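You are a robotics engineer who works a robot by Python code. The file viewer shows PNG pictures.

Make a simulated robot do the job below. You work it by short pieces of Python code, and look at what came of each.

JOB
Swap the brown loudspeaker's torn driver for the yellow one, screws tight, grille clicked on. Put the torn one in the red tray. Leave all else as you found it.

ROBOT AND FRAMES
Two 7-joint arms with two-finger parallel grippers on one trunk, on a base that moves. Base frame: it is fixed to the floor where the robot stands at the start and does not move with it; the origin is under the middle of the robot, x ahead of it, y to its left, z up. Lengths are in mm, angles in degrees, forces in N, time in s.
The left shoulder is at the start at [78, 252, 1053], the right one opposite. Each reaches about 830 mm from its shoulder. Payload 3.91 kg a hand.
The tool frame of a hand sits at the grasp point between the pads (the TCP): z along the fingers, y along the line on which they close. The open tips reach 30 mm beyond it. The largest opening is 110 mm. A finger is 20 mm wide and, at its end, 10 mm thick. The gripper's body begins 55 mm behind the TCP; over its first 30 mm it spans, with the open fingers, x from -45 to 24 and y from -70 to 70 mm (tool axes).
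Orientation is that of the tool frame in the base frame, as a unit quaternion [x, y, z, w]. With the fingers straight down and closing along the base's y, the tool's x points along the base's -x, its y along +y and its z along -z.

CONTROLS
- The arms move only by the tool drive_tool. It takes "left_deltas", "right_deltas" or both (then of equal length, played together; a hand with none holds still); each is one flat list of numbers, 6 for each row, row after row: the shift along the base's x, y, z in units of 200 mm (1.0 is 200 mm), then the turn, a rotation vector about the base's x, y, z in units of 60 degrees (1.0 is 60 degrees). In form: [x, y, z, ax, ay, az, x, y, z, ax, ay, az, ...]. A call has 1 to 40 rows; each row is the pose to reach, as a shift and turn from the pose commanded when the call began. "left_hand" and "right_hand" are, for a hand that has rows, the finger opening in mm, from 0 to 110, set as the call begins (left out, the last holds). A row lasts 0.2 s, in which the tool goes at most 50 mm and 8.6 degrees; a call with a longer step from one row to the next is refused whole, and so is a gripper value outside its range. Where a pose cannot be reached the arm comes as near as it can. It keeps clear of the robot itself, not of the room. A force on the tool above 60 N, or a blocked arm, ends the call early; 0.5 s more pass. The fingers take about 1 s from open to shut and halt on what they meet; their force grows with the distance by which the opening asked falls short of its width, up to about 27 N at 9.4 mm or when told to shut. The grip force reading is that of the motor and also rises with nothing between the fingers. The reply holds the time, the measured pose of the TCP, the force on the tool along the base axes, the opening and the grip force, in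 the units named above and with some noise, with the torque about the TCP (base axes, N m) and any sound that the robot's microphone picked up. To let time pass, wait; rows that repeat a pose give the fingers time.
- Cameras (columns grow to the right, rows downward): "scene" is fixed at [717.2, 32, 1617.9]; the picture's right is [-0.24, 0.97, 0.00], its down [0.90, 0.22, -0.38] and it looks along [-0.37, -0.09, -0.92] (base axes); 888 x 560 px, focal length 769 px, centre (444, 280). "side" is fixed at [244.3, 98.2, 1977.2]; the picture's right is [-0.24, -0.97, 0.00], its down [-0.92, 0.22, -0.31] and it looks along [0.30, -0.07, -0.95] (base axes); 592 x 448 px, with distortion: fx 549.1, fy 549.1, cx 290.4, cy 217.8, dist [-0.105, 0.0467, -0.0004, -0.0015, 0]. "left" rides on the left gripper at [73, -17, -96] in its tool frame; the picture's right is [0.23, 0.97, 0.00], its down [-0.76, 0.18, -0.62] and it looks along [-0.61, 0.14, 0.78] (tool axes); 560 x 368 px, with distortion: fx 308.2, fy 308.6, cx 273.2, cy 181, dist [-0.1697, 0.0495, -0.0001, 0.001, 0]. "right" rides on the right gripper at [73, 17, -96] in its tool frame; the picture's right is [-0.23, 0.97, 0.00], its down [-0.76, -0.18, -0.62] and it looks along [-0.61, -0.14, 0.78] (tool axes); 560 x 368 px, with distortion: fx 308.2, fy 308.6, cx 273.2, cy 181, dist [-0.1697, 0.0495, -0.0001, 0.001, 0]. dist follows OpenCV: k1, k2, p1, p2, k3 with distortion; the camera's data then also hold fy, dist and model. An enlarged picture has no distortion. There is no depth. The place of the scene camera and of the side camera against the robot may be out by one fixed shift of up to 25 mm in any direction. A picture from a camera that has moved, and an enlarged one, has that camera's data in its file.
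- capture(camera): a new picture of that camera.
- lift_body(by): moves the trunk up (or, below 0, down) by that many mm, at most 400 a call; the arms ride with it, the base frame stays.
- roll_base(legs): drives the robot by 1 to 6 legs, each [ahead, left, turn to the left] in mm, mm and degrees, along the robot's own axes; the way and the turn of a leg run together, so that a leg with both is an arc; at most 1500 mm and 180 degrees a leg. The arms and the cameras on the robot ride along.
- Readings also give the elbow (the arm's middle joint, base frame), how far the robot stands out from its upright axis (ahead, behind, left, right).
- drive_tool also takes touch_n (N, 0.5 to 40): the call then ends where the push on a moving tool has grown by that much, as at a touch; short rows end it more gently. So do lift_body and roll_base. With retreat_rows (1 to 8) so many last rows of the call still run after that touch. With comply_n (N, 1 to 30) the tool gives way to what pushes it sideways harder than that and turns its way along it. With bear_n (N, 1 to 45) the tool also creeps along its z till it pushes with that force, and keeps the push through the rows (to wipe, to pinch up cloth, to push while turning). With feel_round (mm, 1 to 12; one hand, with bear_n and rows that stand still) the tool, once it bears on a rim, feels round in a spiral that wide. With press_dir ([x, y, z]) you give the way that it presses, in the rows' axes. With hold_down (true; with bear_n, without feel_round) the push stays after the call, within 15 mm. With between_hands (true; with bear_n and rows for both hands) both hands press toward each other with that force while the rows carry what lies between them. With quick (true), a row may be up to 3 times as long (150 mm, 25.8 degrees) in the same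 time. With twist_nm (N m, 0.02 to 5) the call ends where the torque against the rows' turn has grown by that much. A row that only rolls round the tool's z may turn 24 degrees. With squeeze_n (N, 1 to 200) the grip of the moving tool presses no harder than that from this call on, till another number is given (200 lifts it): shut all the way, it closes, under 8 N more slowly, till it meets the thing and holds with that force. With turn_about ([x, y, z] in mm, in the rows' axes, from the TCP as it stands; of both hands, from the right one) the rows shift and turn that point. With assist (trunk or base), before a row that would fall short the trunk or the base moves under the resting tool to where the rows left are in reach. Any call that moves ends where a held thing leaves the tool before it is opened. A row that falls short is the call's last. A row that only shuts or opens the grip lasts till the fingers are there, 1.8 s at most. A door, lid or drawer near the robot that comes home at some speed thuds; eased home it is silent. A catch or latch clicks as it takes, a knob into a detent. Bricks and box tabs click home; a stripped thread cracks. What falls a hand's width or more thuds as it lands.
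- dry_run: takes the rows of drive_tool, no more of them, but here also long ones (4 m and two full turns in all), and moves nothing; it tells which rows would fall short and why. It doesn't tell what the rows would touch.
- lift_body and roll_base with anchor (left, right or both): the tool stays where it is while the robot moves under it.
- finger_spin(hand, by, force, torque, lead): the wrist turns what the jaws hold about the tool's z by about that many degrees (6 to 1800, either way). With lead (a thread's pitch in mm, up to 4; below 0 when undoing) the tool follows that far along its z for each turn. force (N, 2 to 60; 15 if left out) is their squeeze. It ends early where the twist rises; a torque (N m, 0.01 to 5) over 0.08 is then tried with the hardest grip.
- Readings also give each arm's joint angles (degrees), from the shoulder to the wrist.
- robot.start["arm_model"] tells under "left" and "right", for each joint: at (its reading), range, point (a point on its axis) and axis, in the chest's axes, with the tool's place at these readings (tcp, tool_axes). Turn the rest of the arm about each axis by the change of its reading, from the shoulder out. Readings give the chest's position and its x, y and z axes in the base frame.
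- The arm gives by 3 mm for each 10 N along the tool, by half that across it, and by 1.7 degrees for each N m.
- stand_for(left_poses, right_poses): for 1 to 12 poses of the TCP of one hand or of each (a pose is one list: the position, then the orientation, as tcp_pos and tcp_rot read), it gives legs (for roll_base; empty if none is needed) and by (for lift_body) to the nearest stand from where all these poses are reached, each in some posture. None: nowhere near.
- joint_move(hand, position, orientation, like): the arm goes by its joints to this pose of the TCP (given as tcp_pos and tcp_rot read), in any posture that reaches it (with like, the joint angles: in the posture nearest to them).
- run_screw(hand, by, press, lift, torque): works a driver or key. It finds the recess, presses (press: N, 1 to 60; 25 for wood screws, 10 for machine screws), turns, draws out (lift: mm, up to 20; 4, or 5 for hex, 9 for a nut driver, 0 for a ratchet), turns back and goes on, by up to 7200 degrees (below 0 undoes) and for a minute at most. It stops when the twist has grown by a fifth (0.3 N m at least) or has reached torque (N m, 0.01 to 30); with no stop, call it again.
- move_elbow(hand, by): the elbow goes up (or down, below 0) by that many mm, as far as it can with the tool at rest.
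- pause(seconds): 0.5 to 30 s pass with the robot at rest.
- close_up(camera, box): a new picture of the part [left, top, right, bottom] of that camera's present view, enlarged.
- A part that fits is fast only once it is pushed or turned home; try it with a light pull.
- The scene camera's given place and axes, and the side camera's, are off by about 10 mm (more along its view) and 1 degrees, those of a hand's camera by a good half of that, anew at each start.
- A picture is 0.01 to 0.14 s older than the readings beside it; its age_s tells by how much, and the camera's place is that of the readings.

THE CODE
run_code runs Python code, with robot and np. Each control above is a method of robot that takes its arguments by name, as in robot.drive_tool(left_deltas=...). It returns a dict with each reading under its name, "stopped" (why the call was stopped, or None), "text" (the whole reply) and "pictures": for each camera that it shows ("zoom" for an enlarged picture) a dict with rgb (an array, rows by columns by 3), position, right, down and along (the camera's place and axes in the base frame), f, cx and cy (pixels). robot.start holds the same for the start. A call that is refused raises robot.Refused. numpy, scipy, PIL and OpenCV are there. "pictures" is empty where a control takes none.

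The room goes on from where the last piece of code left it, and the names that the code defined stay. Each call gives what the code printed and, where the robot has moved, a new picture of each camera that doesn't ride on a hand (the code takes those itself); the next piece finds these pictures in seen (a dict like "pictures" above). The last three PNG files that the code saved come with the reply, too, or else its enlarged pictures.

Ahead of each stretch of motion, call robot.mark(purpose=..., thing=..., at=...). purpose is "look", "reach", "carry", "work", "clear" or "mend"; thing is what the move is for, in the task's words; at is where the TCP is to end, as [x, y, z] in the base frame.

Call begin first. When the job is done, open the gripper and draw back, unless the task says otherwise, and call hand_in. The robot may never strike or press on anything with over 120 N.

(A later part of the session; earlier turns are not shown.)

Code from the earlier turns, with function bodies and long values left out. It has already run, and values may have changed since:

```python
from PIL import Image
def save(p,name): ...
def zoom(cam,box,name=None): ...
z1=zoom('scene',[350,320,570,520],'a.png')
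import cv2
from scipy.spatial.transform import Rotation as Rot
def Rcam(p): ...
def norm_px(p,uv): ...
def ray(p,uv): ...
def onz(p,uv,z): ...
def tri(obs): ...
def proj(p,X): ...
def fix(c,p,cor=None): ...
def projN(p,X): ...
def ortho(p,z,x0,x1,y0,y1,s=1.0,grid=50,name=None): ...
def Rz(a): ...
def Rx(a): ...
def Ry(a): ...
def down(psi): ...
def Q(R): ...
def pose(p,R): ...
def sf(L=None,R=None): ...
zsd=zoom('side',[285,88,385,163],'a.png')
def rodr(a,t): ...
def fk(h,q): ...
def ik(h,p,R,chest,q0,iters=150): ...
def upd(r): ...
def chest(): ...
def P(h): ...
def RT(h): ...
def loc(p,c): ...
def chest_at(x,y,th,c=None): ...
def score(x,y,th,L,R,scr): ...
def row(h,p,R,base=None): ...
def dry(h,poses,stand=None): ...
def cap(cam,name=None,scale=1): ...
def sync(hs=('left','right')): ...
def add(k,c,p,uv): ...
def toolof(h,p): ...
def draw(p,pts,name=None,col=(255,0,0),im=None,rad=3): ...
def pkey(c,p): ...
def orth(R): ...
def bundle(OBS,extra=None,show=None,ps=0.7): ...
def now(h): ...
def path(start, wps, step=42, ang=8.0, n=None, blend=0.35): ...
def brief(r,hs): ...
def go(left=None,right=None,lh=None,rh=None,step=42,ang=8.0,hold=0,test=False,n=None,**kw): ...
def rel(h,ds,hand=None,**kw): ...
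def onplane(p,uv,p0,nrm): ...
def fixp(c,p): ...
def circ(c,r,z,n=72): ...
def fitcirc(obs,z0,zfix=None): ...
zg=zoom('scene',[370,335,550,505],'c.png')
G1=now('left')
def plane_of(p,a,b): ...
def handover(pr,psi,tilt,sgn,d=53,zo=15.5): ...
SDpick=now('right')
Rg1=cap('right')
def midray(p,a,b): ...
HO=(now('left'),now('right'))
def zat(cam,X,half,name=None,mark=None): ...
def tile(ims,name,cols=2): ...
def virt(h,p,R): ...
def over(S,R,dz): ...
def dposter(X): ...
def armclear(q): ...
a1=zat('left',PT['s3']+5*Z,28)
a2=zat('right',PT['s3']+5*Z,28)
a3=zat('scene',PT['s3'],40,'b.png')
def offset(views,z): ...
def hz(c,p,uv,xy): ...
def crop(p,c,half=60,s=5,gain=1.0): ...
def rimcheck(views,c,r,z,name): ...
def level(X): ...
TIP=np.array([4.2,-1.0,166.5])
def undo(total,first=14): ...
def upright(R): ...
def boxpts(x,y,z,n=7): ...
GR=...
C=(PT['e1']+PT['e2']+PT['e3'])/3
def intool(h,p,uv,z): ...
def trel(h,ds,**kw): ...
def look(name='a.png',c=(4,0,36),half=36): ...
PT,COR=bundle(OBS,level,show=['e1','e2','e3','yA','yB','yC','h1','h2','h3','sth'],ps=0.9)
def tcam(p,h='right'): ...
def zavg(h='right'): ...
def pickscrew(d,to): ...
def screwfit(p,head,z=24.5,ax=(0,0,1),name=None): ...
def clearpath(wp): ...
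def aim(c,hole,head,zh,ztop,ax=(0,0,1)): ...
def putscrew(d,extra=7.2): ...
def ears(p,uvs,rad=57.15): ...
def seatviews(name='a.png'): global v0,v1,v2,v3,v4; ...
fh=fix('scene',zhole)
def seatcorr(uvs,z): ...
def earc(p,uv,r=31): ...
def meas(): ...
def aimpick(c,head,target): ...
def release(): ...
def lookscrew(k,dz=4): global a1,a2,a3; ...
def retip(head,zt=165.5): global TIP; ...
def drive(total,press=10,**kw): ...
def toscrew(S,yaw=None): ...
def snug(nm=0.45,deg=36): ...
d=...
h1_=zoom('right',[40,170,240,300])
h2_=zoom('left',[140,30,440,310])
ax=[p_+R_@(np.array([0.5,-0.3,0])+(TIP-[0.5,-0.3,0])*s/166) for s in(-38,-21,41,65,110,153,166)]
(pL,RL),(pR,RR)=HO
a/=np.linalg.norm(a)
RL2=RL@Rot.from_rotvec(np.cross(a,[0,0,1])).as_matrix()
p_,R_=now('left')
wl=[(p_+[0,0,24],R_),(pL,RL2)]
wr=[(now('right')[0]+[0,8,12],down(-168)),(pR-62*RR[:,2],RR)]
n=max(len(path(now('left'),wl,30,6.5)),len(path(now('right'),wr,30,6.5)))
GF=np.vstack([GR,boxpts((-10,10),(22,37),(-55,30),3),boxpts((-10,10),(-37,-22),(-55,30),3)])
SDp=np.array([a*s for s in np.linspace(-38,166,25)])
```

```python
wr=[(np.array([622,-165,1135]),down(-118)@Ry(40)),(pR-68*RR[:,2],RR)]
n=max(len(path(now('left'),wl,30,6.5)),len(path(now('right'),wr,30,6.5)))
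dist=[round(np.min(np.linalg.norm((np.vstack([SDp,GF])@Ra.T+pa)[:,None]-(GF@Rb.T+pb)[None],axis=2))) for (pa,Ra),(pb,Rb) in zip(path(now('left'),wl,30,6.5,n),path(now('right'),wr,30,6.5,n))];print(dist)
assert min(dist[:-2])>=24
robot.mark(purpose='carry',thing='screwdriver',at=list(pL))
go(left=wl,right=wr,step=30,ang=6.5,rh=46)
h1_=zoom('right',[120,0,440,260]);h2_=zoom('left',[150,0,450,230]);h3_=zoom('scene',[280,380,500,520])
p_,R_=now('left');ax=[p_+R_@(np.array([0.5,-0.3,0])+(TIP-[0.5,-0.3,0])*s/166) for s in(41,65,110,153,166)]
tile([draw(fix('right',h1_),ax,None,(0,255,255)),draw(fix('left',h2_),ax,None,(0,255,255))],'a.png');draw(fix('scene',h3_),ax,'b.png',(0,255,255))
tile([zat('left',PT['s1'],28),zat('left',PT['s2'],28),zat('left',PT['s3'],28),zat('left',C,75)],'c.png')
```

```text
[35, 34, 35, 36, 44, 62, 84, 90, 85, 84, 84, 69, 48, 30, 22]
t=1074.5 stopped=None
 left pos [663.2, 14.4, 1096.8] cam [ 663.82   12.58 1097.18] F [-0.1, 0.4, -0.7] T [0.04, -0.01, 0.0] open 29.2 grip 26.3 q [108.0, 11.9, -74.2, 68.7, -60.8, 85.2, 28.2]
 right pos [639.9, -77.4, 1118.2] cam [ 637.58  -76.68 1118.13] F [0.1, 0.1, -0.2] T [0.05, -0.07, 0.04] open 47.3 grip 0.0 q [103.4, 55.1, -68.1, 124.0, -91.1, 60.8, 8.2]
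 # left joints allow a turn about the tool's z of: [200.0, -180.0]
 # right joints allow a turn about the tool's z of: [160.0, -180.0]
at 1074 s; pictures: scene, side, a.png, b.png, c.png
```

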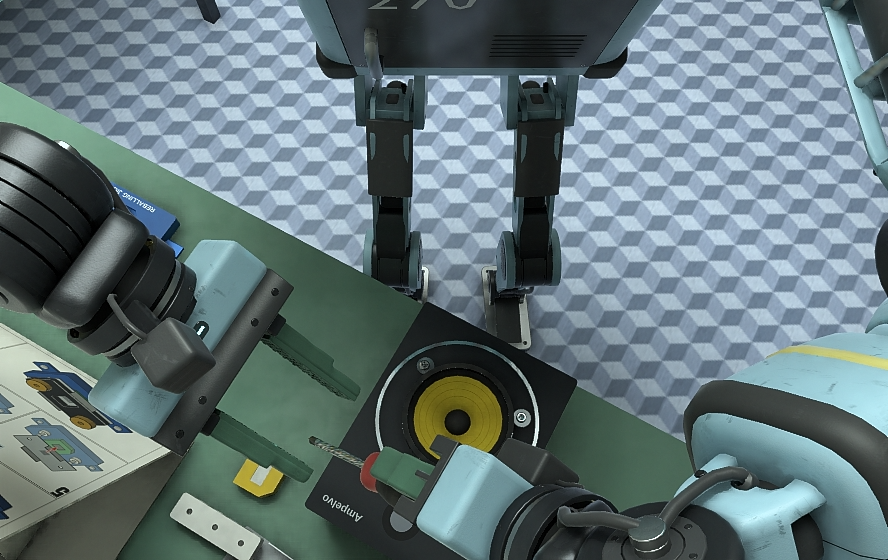

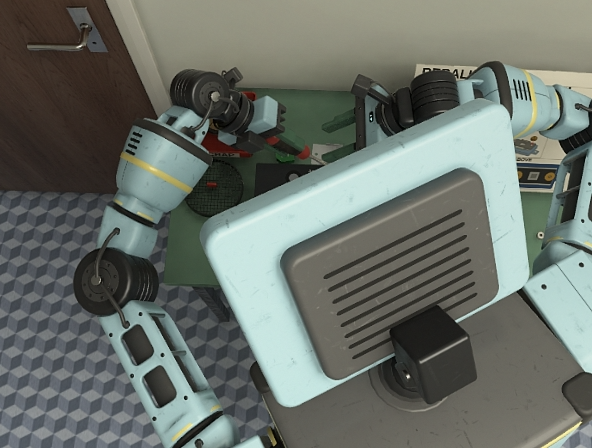

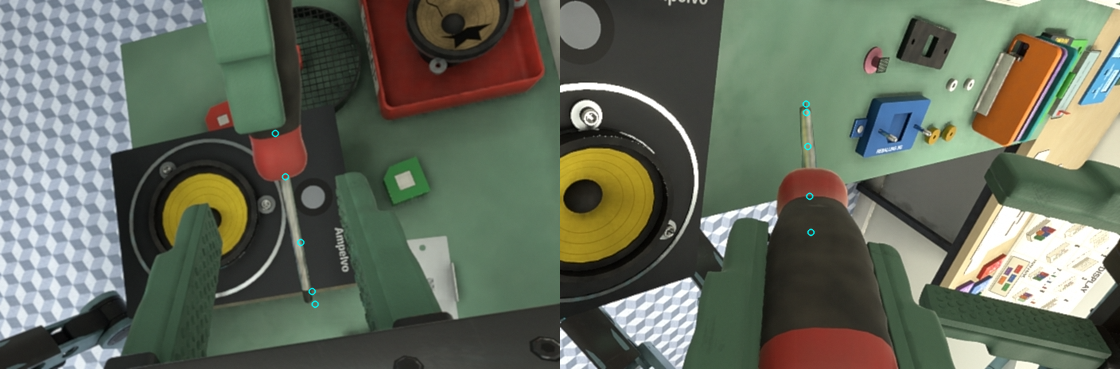

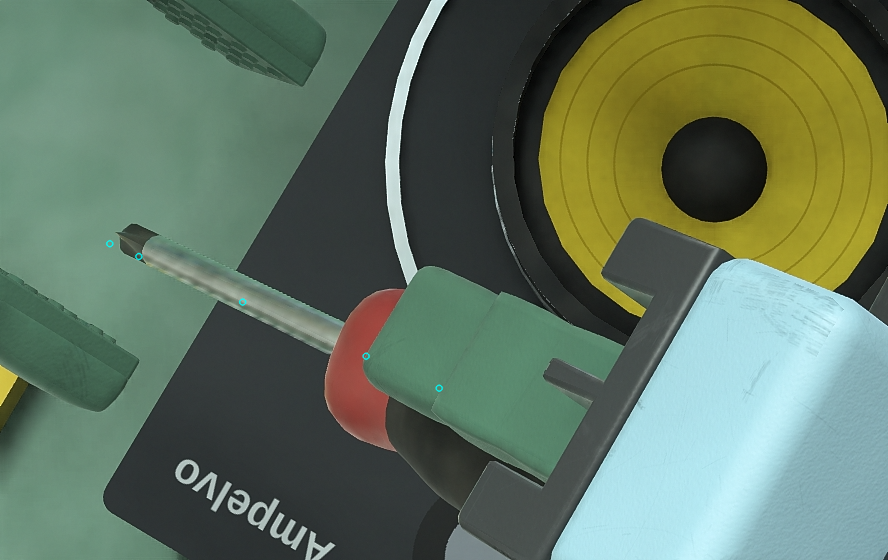

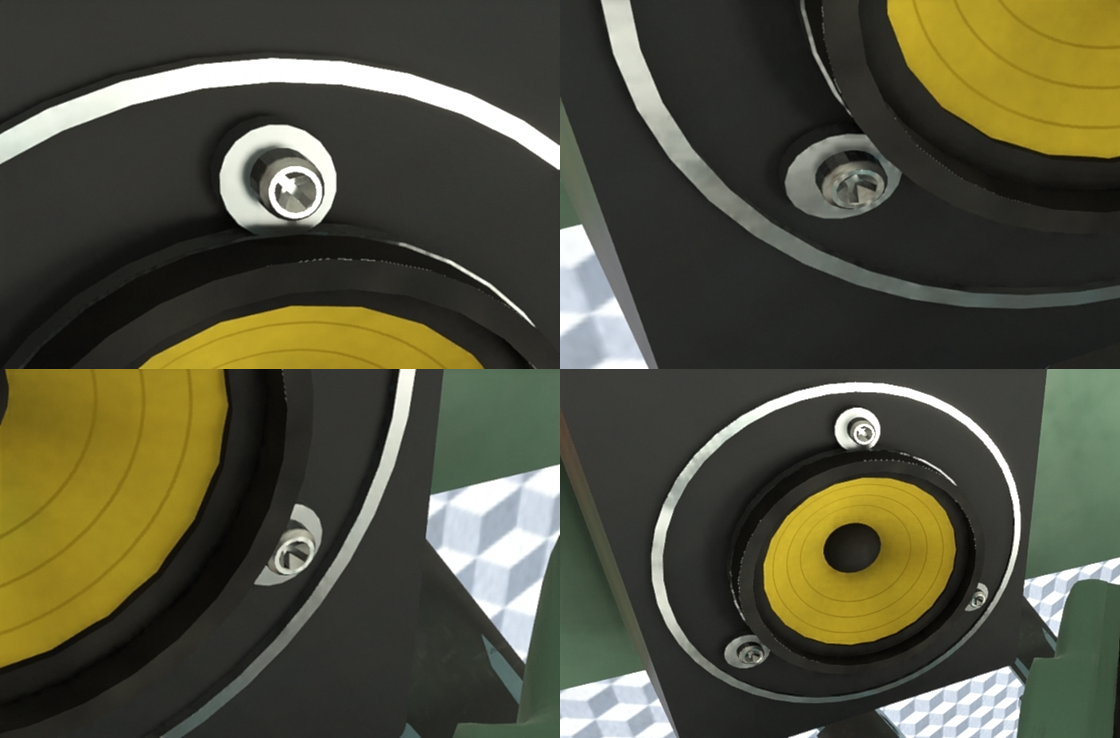

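```python
neck=p_+R_@np.array([3.2,-0.3,50]);Rn=now('right')[1]
tg=neck-Rn@np.array([0,0,15.6])
robot.mark(purpose='reach',thing='screwdriver',at=list(tg))
go(right=[(tg,Rn)],step=22)
r=rel('right',[[0,0,0]],hand=0,squeeze_n=200);print(r['left_ft_force'])
assert 22<r['right_opening']<31 and r['right_grip_force']>20
zl=now('left')[1][:,2]
robot.mark(purpose='clear',thing='screwdriver',at=list(now('left')[0]-85*zl))
rel('left',[[0,0,0],[0,0,0]]+[list(-s*zl) for s in(15,50,85)],hand=48)
Rg2=cap('right');tile([Rg1,Rg2,cap('left')],'a.png')
```

```text
t=1075.7 stopped=None
 right pos [654.0, -31.7, 1071.4] cam [ 653.04  -29.44 1069.52] F [0.2, 0.3, -0.6] T [0.02, 0.0, -0.02] open 47.3 grip 0.2 q [100.1, 47.2, -73.5, 118.8, -100.3, 56.7, 10.7]
 # right joints allow a turn about the tool's z of: [160.0, -180.0]
t=1076.5 stopped=None
 right pos [652.5, -31.3, 1070.2] cam [ 652.69  -30.97 1069.32] F [-1.6, 0.9, -0.4] T [-0.04, 0.0, 0.01] open 26.4 grip 26.6 q [100.1, 47.3, -73.4, 118.9, -100.3, 56.6, 10.7]
 # left_mean force: [0.47, -0.64, -1.1]
 # right_mean force: [-0.75, 0.35, 0.01]
 # right joints allow a turn about the tool's z of: [160.0, -180.0]
[0.7, -1.8, -1.5]
t=1078.2 stopped=None
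 left pos [680.4, 67.4, 1160.9] cam [ 680.62   66.68 1160.72] F [0.2, -0.5, -0.2] T [-0.01, 0.03, 0.02] open 47.7 grip 0.2 q [114.0, 13.0, -71.2, 59.4, -57.4, 95.1, 24.1]
 # left joints allow a turn about the tool's z of: [200.0, -180.0]
at 1078 s; pictures: scene, side, a.png
```

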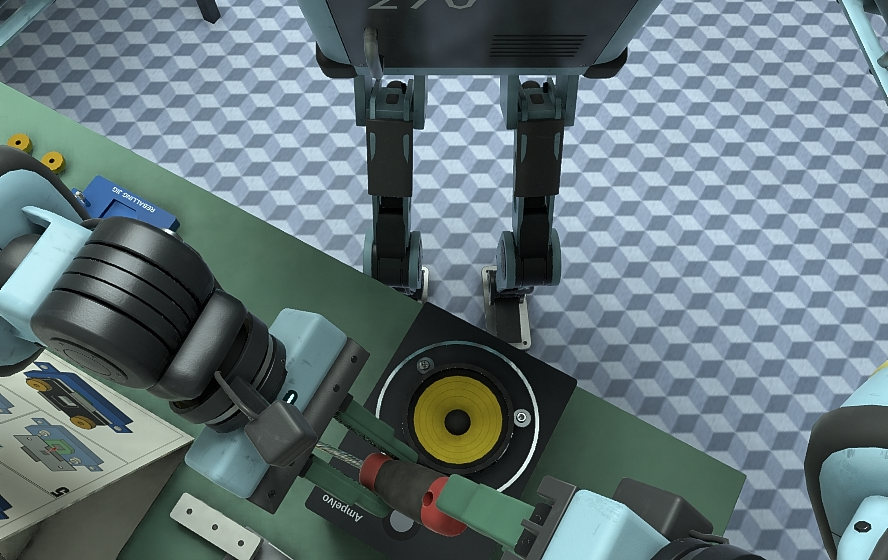

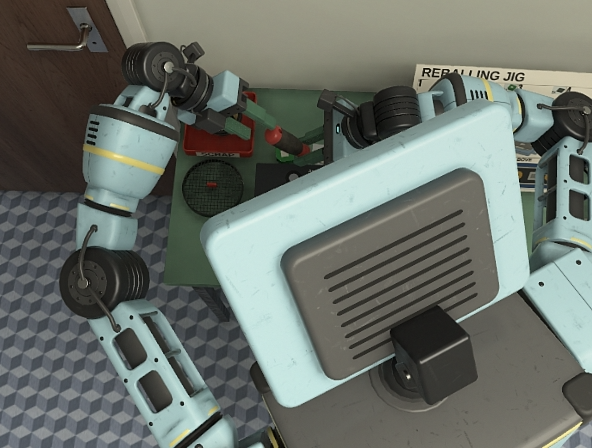

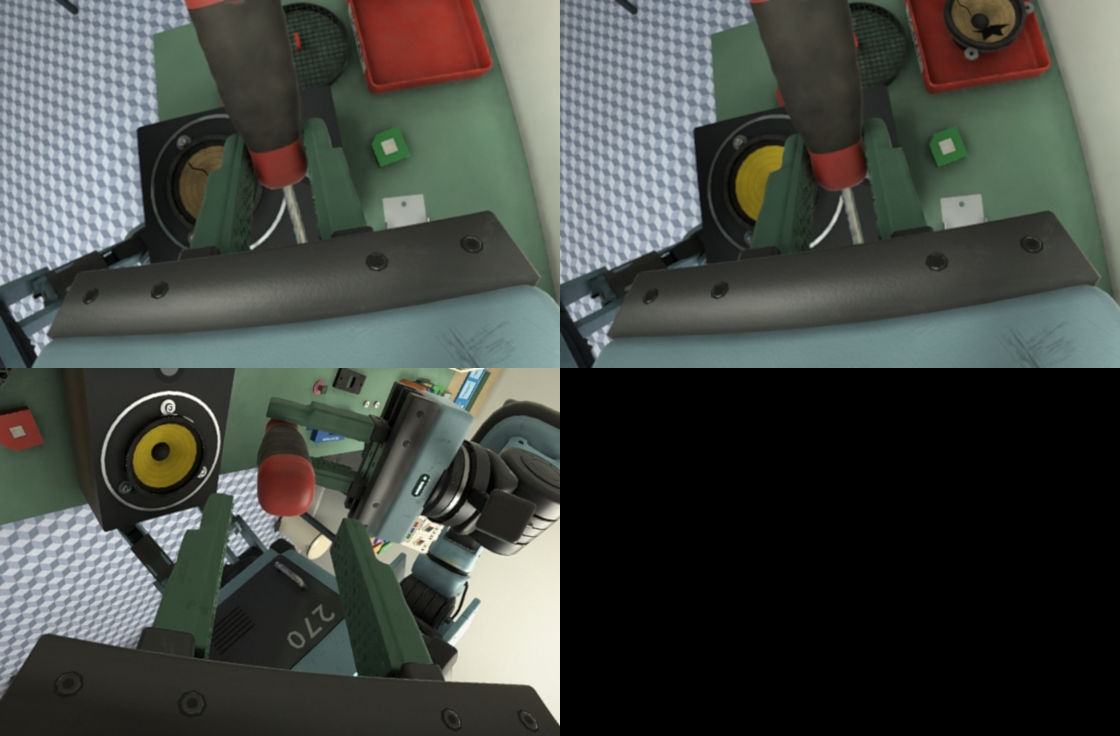

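```python
sp=SDpick[0]
wr=[([sp[0],sp[1],935],down(-105.3)),([sp[0],sp[1],839],down(-105.3))]
wl=[([725,164,1020],down(98)),([G1[0][0],G1[0][1],880],down(74.6))]
assert clearpath(wr)[1]>75
robot.mark(purpose='carry',thing='screwdriver',at=list(sp))
go(left=wl,right=wr,lh=30)
r=rel('right',[[0,0,-z] for z in(3,5,6.5,8,9.5,11,12.5)],touch_n=2)
gz=zat('left',[G1[0][0],G1[0][1],832],45)
tile([cap('right'),cap('left'),gz],'a.png')
```

```text
poster clearance (hand, forearm axis) [105  85]
t=1081.7 stopped=None
 left pos [730.7, 164.7, 879.9] cam [732.65 165.27 879.22] F [0.2, 0.4, -0.3] T [-0.01, -0.01, 0.01] open 30.0 grip 0.2 q [100.5, 9.7, -92.3, 53.9, -96.3, 80.8, -74.7]
 right pos [817.4, -129.8, 839.7] cam [ 815.95 -129.07  840.63] F [-0.3, -0.5, -0.2] T [-0.05, 0.03, -0.04] open 26.4 grip 26.7 q [95.8, 23.0, -89.7, 54.7, -98.5, 77.2, -28.5]
 # left joints allow a turn about the tool's z of: [90.0, -250.0]
 # right joints allow a turn about the tool's z of: [200.0, -140.0]
t=1083.7 stopped=stopped in row 7 (right hand): the force on the tool changed by as much as was asked; the commanded pose now lies on the row's line, as far along as the tool got
 right pos [816.7, -129.2, 829.8] cam [ 816.73 -127.87  829.67] F [0.2, 0.5, 1.0] T [0.01, 0.0, 0.03] open 26.4 grip 27.0 q [94.9, 22.5, -89.8, 53.4, -98.7, 76.3, -29.2]
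 # right joints allow a turn about the tool's z of: [200.0, -140.0]
 # stopped in row 7 (right hand): the force on the tool changed by as much as was asked; the commanded pose now lies on the row's line, as far along as the tool got
at 1084 s; pictures: scene, side, a.png
```

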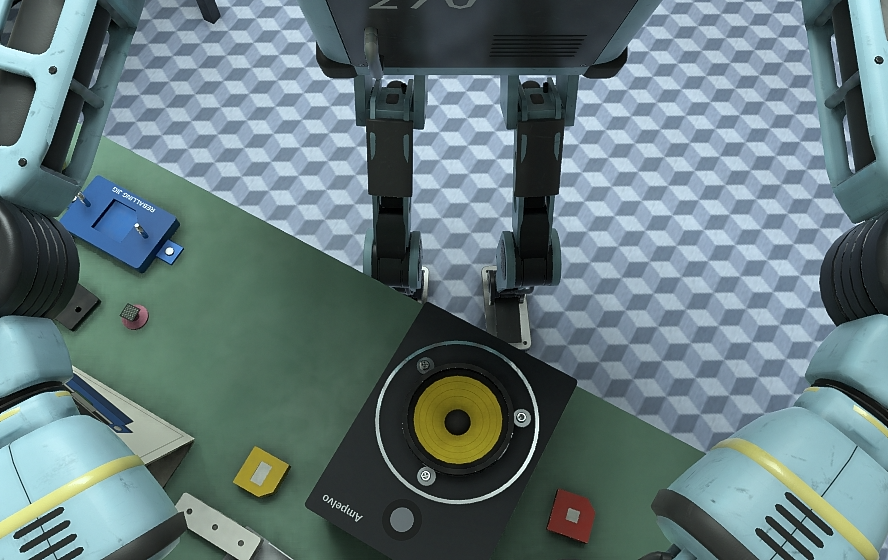

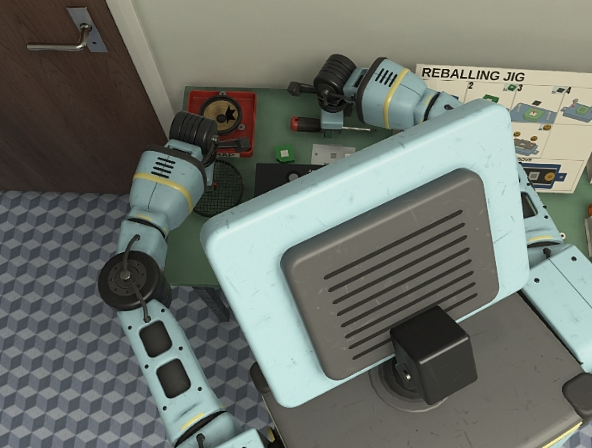

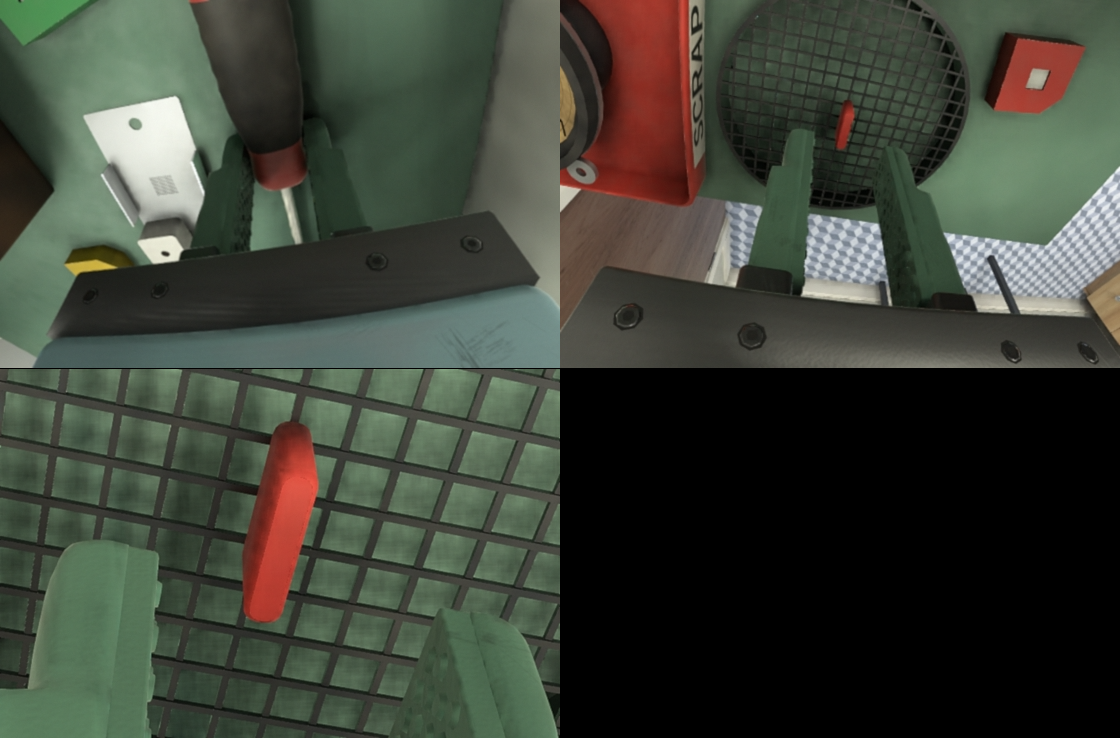

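```python
tb=intool('left',gz,(281,180),832.5);print(tb)
robot.mark(purpose='clear',thing='screwdriver',at=[640,-190,1065])
rel('right',[[0,0,0],[0,0,0],[0,0,0],[0,0,12],[0,0,40]],hand=44)
gt=np.array([tb[1][0],tb[1][1],848.6])
robot.mark(purpose='reach',thing='grille',at=list(gt))
wr=[([812,-128,950],down(-108)),([640,-190,1065],down(-160))]
assert clearpath(wr)[1]>75
go(left=[(gt,down(74.6))],right=wr)
r=rel('left',[[0,0,0]],hand=0)
g1=cap('left');zs=zoom('side',[285,88,385,163]);tile([g1,cap('right'),zsd,zs],'a.png')
```

```text
(array([ 3.41, -0.02, 46.81]), array([731.22, 162.31, 832.5 ]))
t=1085.4 stopped=None
 right pos [816.9, -128.8, 870.9] cam [ 815.05 -128.26  869.89] F [-0.1, 0.0, 0.7] T [0.0, 0.0, -0.04] open 44.3 grip 0.0 q [98.3, 24.6, -89.0, 58.0, -97.8, 80.2, -27.1]
 # right joints allow a turn about the tool's z of: [200.0, -140.0]
poster clearance (hand, forearm axis) [68 95]
t=1087.7 stopped=None
 left pos [729.6, 162.7, 849.4] cam [730.05 161.56 848.77] F [-0.3, 0.5, 0.0] T [0.03, 0.0, 0.03] open 30.0 grip 0.1 q [97.9, 8.2, -93.1, 51.2, -97.4, 78.2, -75.0]
 right pos [640.3, -192.6, 1065.0] cam [ 640.7  -191.55 1064.78] F [0.0, 0.6, 0.1] T [0.04, 0.02, -0.02] open 44.3 grip 0.1 q [113.2, 52.0, -80.0, 115.2, -84.2, 99.9, 57.5]
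 # left joints allow a turn about the tool's z of: [90.0, -250.0]
 # right joints allow a turn about the tool's z of: [110.0, -230.0]
t=1088.5 stopped=None
 left pos [729.7, 162.7, 849.3] cam [730.07 161.59 848.69] F [-0.1, -0.1, -0.6] T [-0.01, -0.04, -0.01] open 4.2 grip 27.0 q [97.9, 8.2, -93.1, 51.2, -97.4, 78.1, -75.0]
 # left_mean force: [-0.03, 0.01, -0.02]
 # right_mean force: [0.1, -0.06, 0.08]
 # left joints allow a turn about the tool's z of: [90.0, -250.0]
at 1089 s; pictures: scene, side, a.png
```

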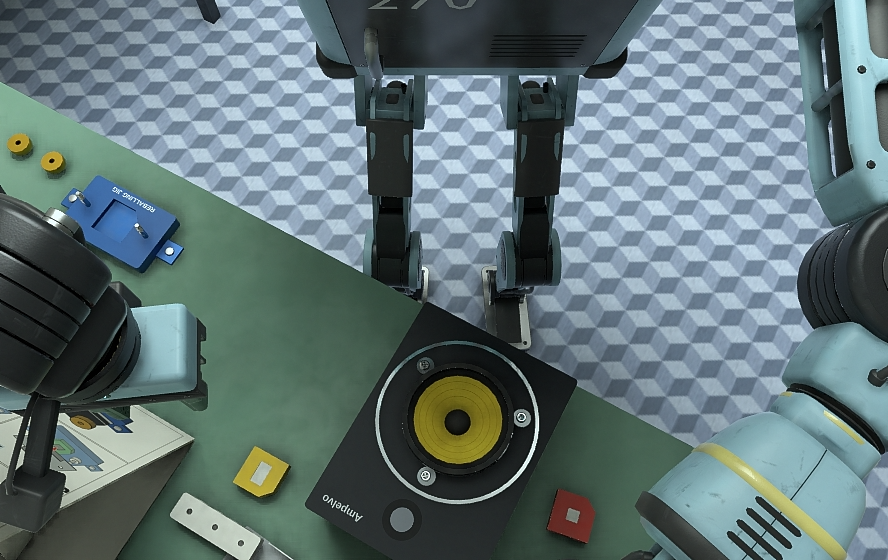

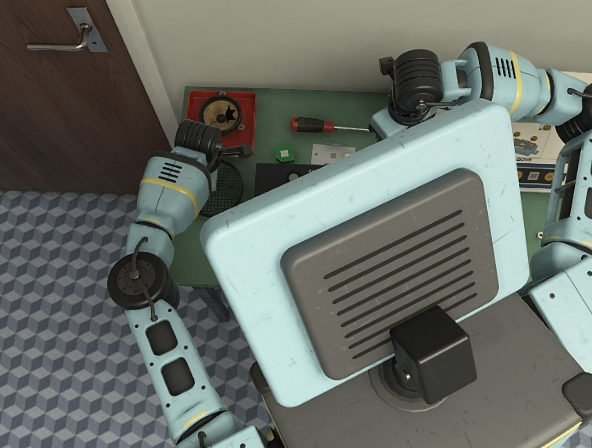

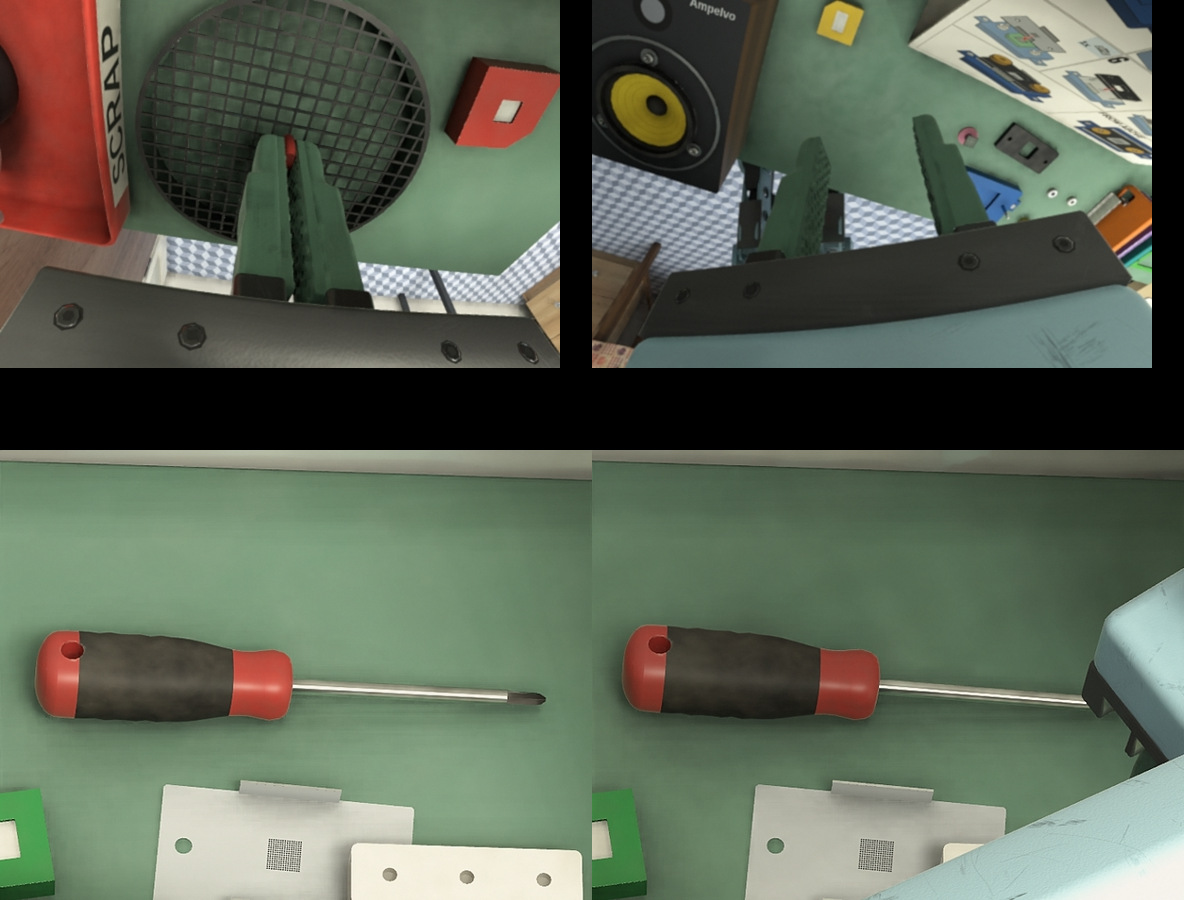

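```python
zf=zoom('scene',[370,335,550,505],'c.png')
def ringc(p):
    g=cv2.cvtColor(np.ascontiguousarray(p['rgb']),cv2.COLOR_RGB2GRAY).astype(np.float32);pts=[]
    for a in np.linspace(0,2*np.pi,90,endpoint=False):
        rr=np.arange(252,276,0.2);xy=(np.array([434,287.])+rr[:,None]*[np.cos(a),np.sin(a)]).astype(np.float32)
        v=cv2.remap(g,xy[:,0][None],xy[:,1][None],cv2.INTER_LINEAR)[0];w=v>(v.max()+v.min())/2;pts.append(xy[w].mean(0))
    return fitcirc([(fh,pts)],906,906)[0]
RC0=ringc(zg);RC1=ringc(zf);print(RC0,RC1)
gs=np.array([RC1[0],RC1[1],960.5])
robot.mark(purpose='carry',thing='grille',at=[gs[0],gs[1],953])
t=now('left')[0]
go(left=[([t[0],t[1],995],down(74.6)),([gs[0],gs[1],1003],down(74.6)),(gs,down(74.6))],step=36)
g2=zoom('left',[100,0,470,260]);g3=zoom('scene',[370,335,550,505],'b.png');g4=zat('right',C,70)
tile([(255*(g['rgb']/255.)**0.7).astype(np.uint8) for g in(g2,g4)],'a.png')
```

```text
[577.77  16.85  71.12 906.  ] [577.7   17.1   71.12 906.  ]
t=1091.5 stopped=None
 left pos [578.7, 17.7, 961.7] cam [579.13  18.02 960.18] F [0.4, 0.1, 0.1] T [0.01, 0.02, 0.01] open 4.2 grip 26.8 q [106.2, 11.0, -90.3, 98.1, -95.3, 89.2, -32.5]
 # left joints allow a turn about the tool's z of: [140.0, -210.0]
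at 1091 s; pictures: scene, side, c.png, b.png, a.png
```

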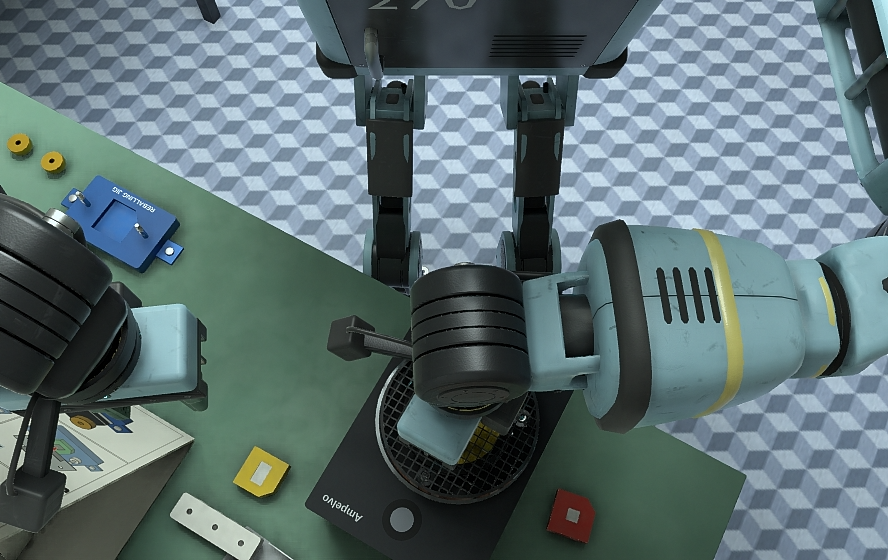

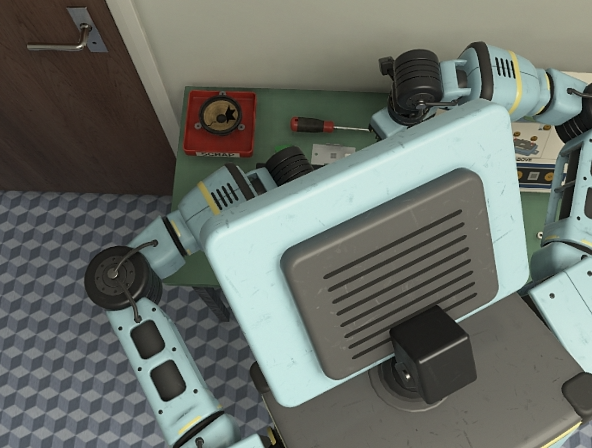

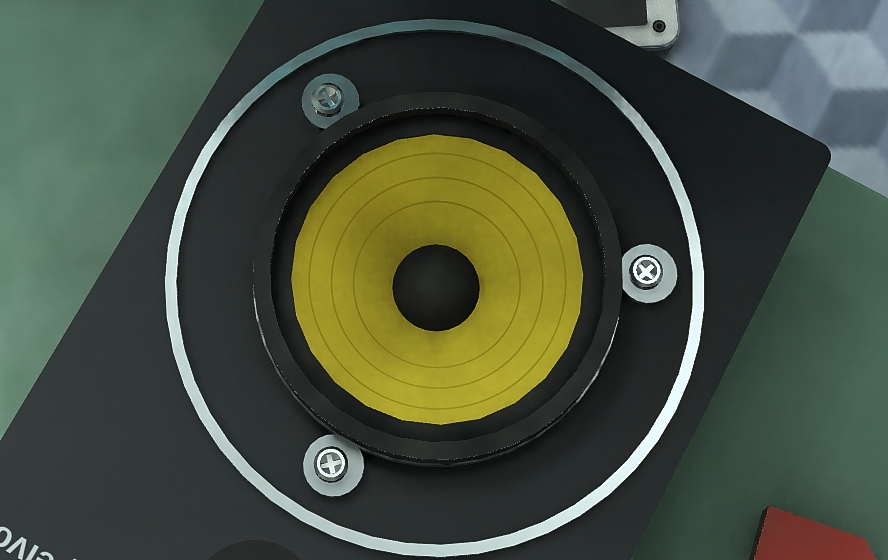

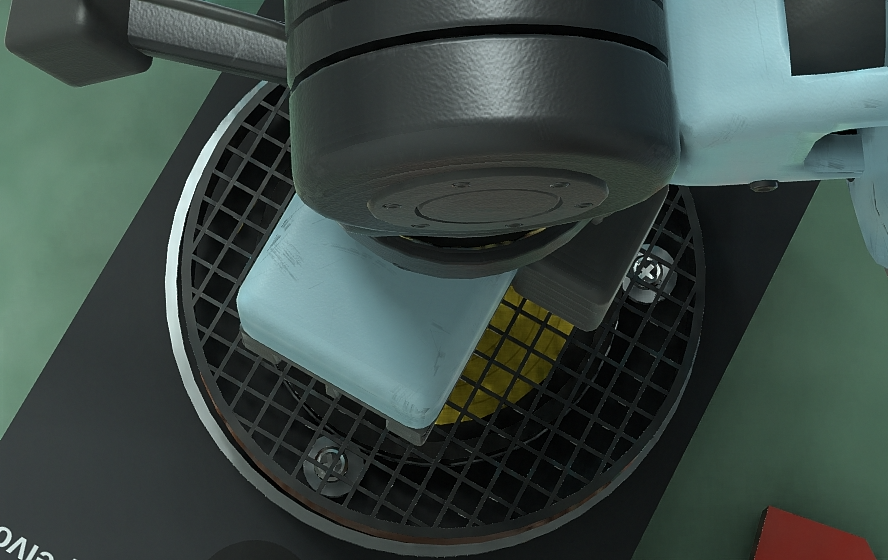

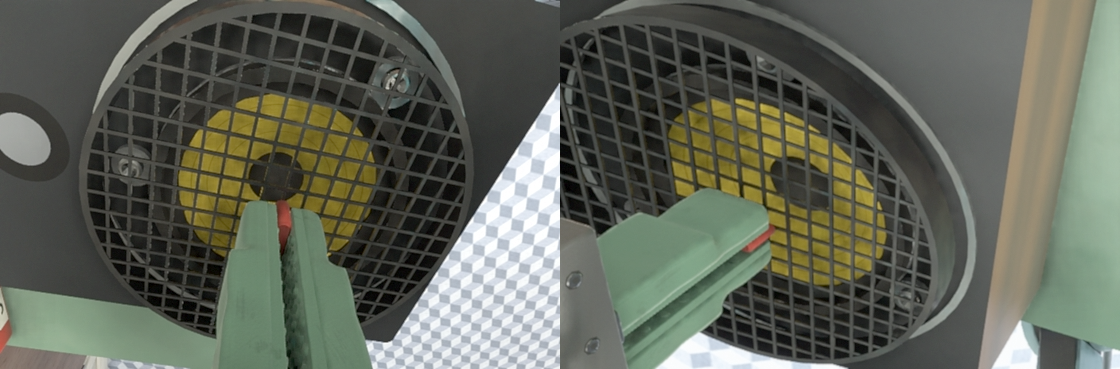

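```python
print('seated at start',fitcirc([(fix('scene',z1),[(217,280),(440,57),(657,280),(440,497)])],921,921))
hz_=921+zavg('left')-953.6
f=fitcirc([(fh,[(178,285),(706,275),(440,536),(250,97),(640,450)])],hz_,hz_);print(f)
im=draw(fh,circ(f[0],f[0][2],hz_,90),None,(255,0,0),(255*(g3['rgb']/255.)**0.6).astype(np.uint8),0.5)
Image.fromarray(cv2.resize(im[60:560,150:730],None,fx=2.2,fy=2.2,interpolation=cv2.INTER_CUBIC)).save('a.png')
```

```text
seated at start (array([577.9 ,  17.27,  68.52, 921.  ]), np.float64(0.11876880940171902))
(array([578.62,  19.09,  68.74, 928.34]), np.float64(0.262115311179692))
at 1091 s; pictures: a.png
```

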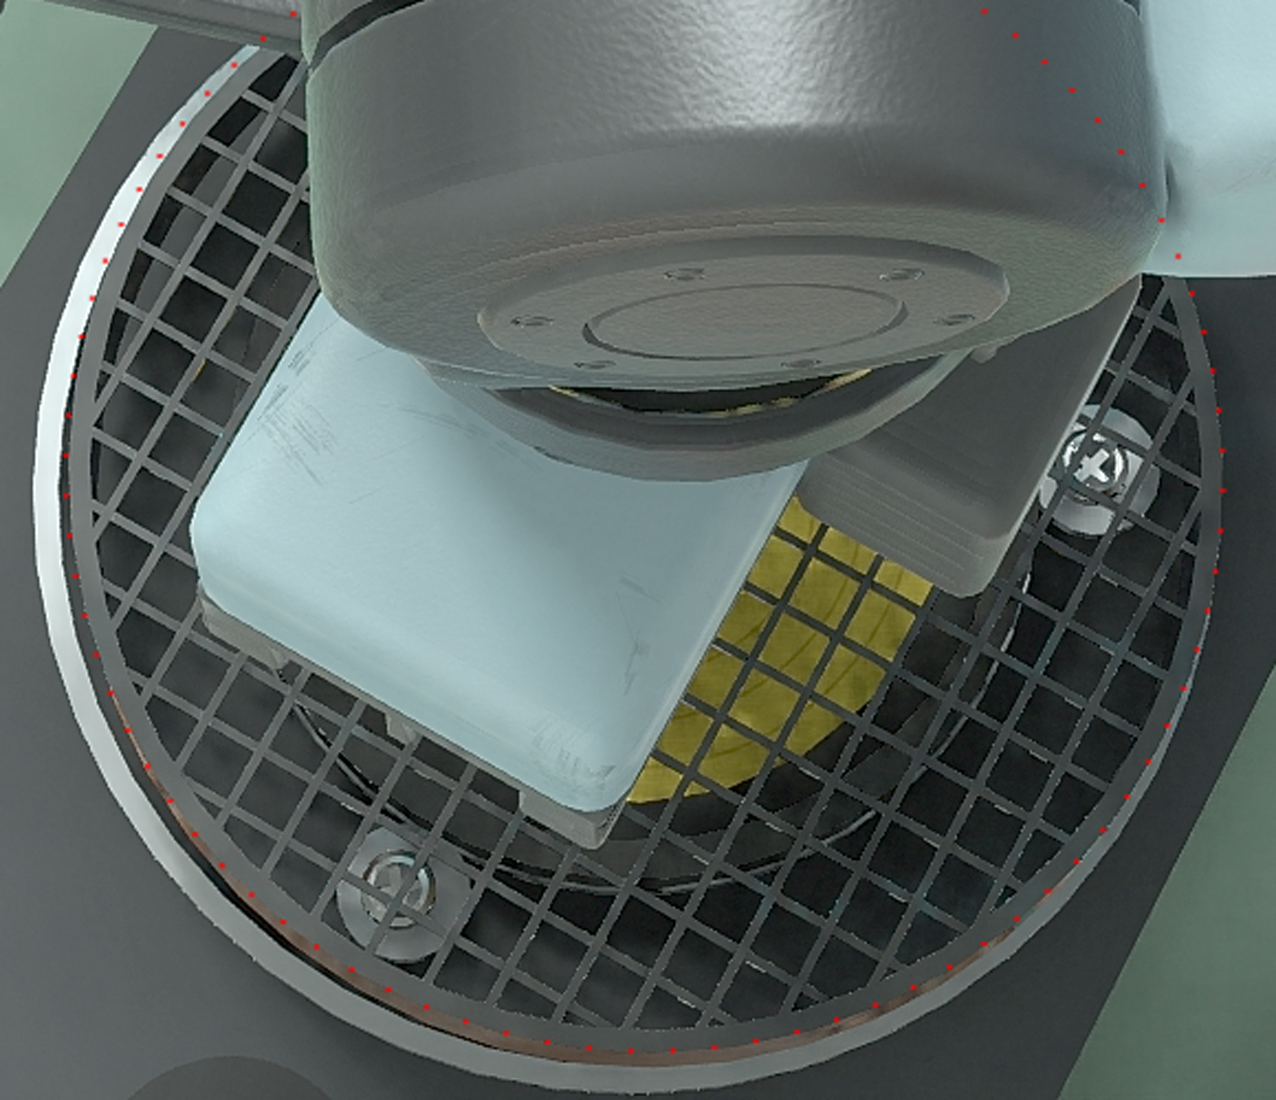

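```python
print(now('left')[0], now('right')[0])
a=zoom('scene',[350,320,570,520],'a.png')
b=zat('right',C,90,'b.png')
```

```text
[579.13  18.02 960.18] [ 640.81 -190.38 1064.83]
at 1091 s; pictures: a.png, b.png
```

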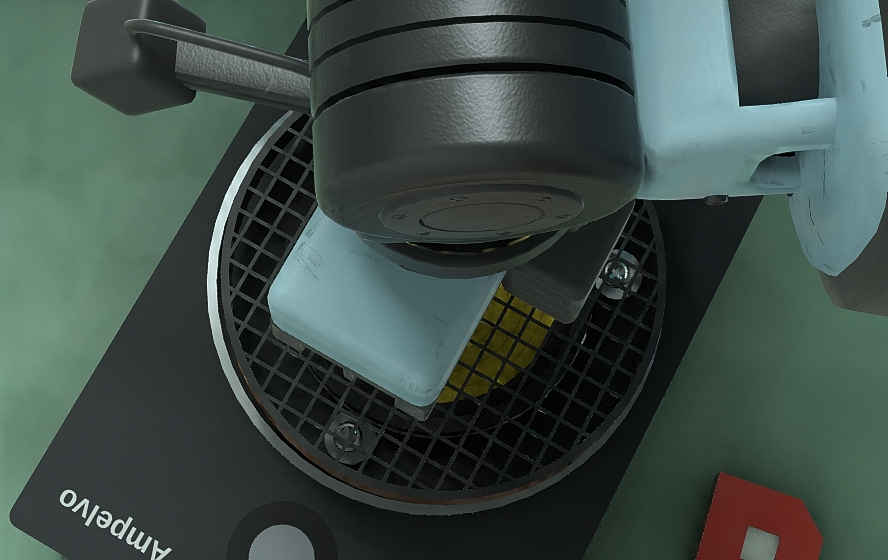

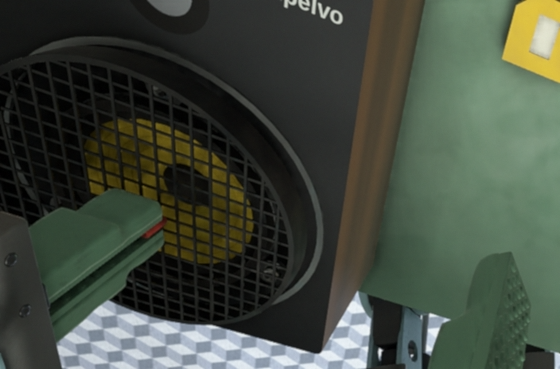

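```python
robot.mark(purpose='work',thing='grille',at=[578,16.3,953])
r=rel('left',[[-0.85,-1.8,-2],[-0.85,-1.8,-3.5],[-0.85,-1.8,-5],[-0.85,-1.8,-6.2],[-0.85,-1.8,-7.4],[-0.85,-1.8,-8.4]],touch_n=5)
print(r['text'])
a=zoom('scene',[350,320,570,520],'a.png')
b=zat('right',C,90,'b.png')
```

```text
t=1093.4 stopped=stopped in row 6 (left hand): the force on the tool changed by as much as was asked; the commanded pose now lies on the row's line, as far along as the tool got
 left pos [577.3, 15.9, 954.3] cam [577.28  16.46 954.11] F [0.2, -0.3, -0.3] T [-0.03, 0.05, -0.02] open 4.2 grip 27.2 q [105.7, 10.6, -90.9, 97.9, -95.9, 88.8, -32.3]
 # left joints allow a turn about the tool's z of: [140.0, -210.0]
 # heard: snap
 # stopped in row 6 (left hand): the force on the tool changed by as much as was asked; the commanded pose now lies on the row's line, as far along as the tool got
time_s: 1093.4
left_tcp_pos: [577.3, 15.9, 954.3]
left_tcp_rot: [-0.603, 0.798, -0.001, 0.001]
left_ft_force: [0.2, -0.3, -0.3]
left_ft_torque: [-0.03, 0.05, -0.02]
left_opening: 4.2
left_grip_force: 27.2
left_joint angles: [105.7, 10.6, -90.9, 97.9, -95.9, 88.8, -32.3]
left_elbow: [460.4, 303.3, 1152.4]
right_tcp_pos: [641.6, -191.1, 1065.2]
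right_tcp_rot: [0.984, 0.176, 0.0, 0.0]
right_ft_force: [-0.4, 0.2, -0.9]
right_ft_torque: [-0.01, 0.01, -0.04]
right_opening: 44.3
right_grip_force: 0.1
right_joint angles: [113.1, 51.9, -80.0, 115.0, -84.1, 99.9, 57.3]
right_elbow: [549.2, -479.6, 1202.3]
left joints allow a turn about the tool's z of: [140.0, -210.0]
trunk travel left (down, up): [-445.0, 69.0]
robot x, y, heading: [157.7, -65.4, 13.5]
stands out: [540.0, 280.0, 336.0, 565.0]
chest position: [189.0, -57.3, 1194.4]
chest axes: [[0.9045, 0.2234, -0.3634], [-0.2398, 0.9708, 0.0], [0.3528, 0.0871, 0.9316]]
heard: snap
stopped in row 6 (left hand): the force on the tool changed by as much as was asked; the commanded pose now lies on the row's line, as far along as the tool got
at 1093 s; pictures: scene, side, a.png, b.png
```

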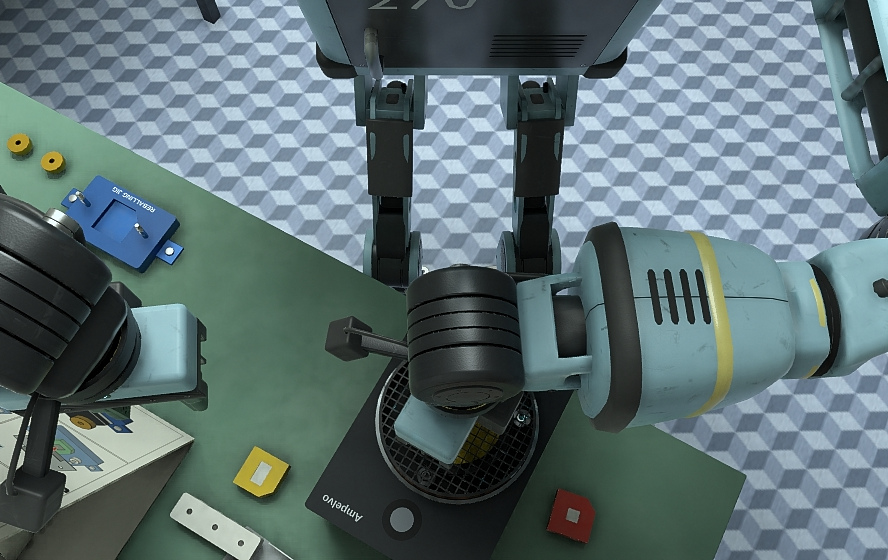

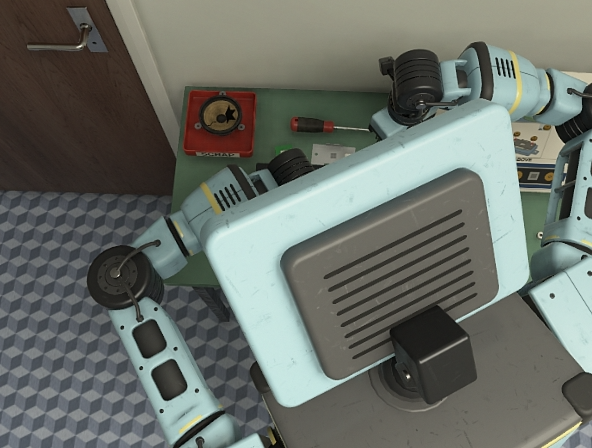

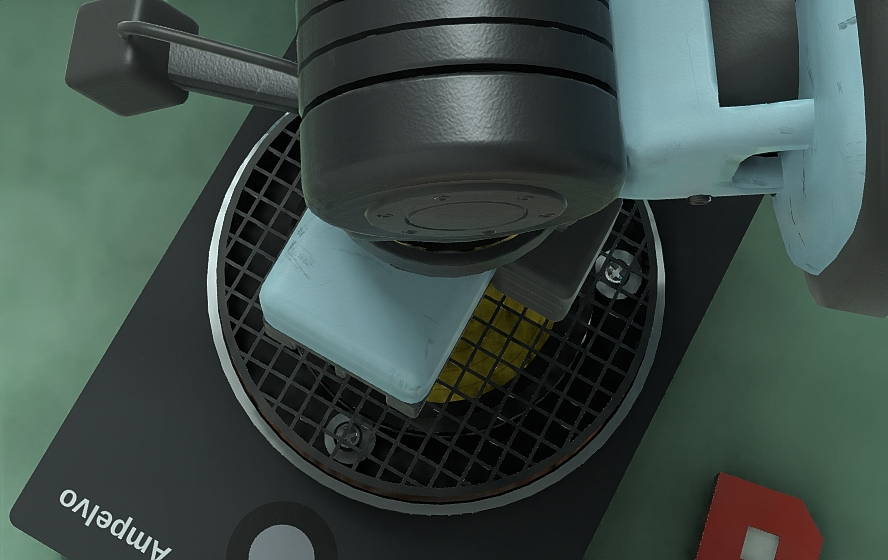

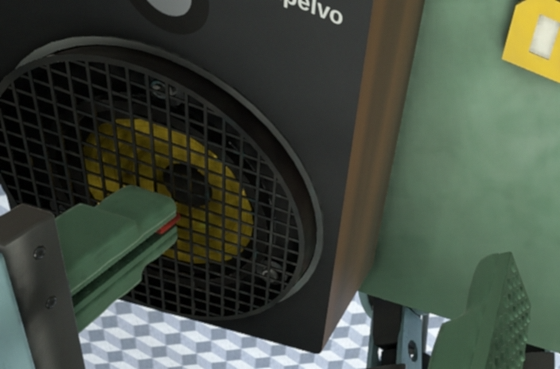

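```python
r=rel('left',[[0,0,-1],[0,0,-2],[0,0,-3],[0,0,-4],[0,0,-5]],touch_n=9)
a=zoom('scene',[350,320,570,520],'a.png')
b=zat('right',C,90,'b.png')
save(z1,'c.png')
```

```text
t=1095.0 stopped=stopped in row 5 (left hand): the force on the tool changed by as much as was asked; the commanded pose now lies on the row's line, as far along as the tool got
 left pos [577.3, 15.9, 954.3] cam [577.35  16.47 954.02] F [-0.1, -0.9, 0.2] T [-0.01, 0.03, 0.0] open 4.2 grip 27.2 q [105.7, 10.6, -90.9, 97.9, -95.9, 88.8, -32.3]
 # left joints allow a turn about the tool's z of: [140.0, -210.0]
 # stopped in row 5 (left hand): the force on the tool changed by as much as was asked; the commanded pose now lies on the row's line, as far along as the tool got
at 1095 s; pictures: scene, side, a.png, b.png, c.png
```

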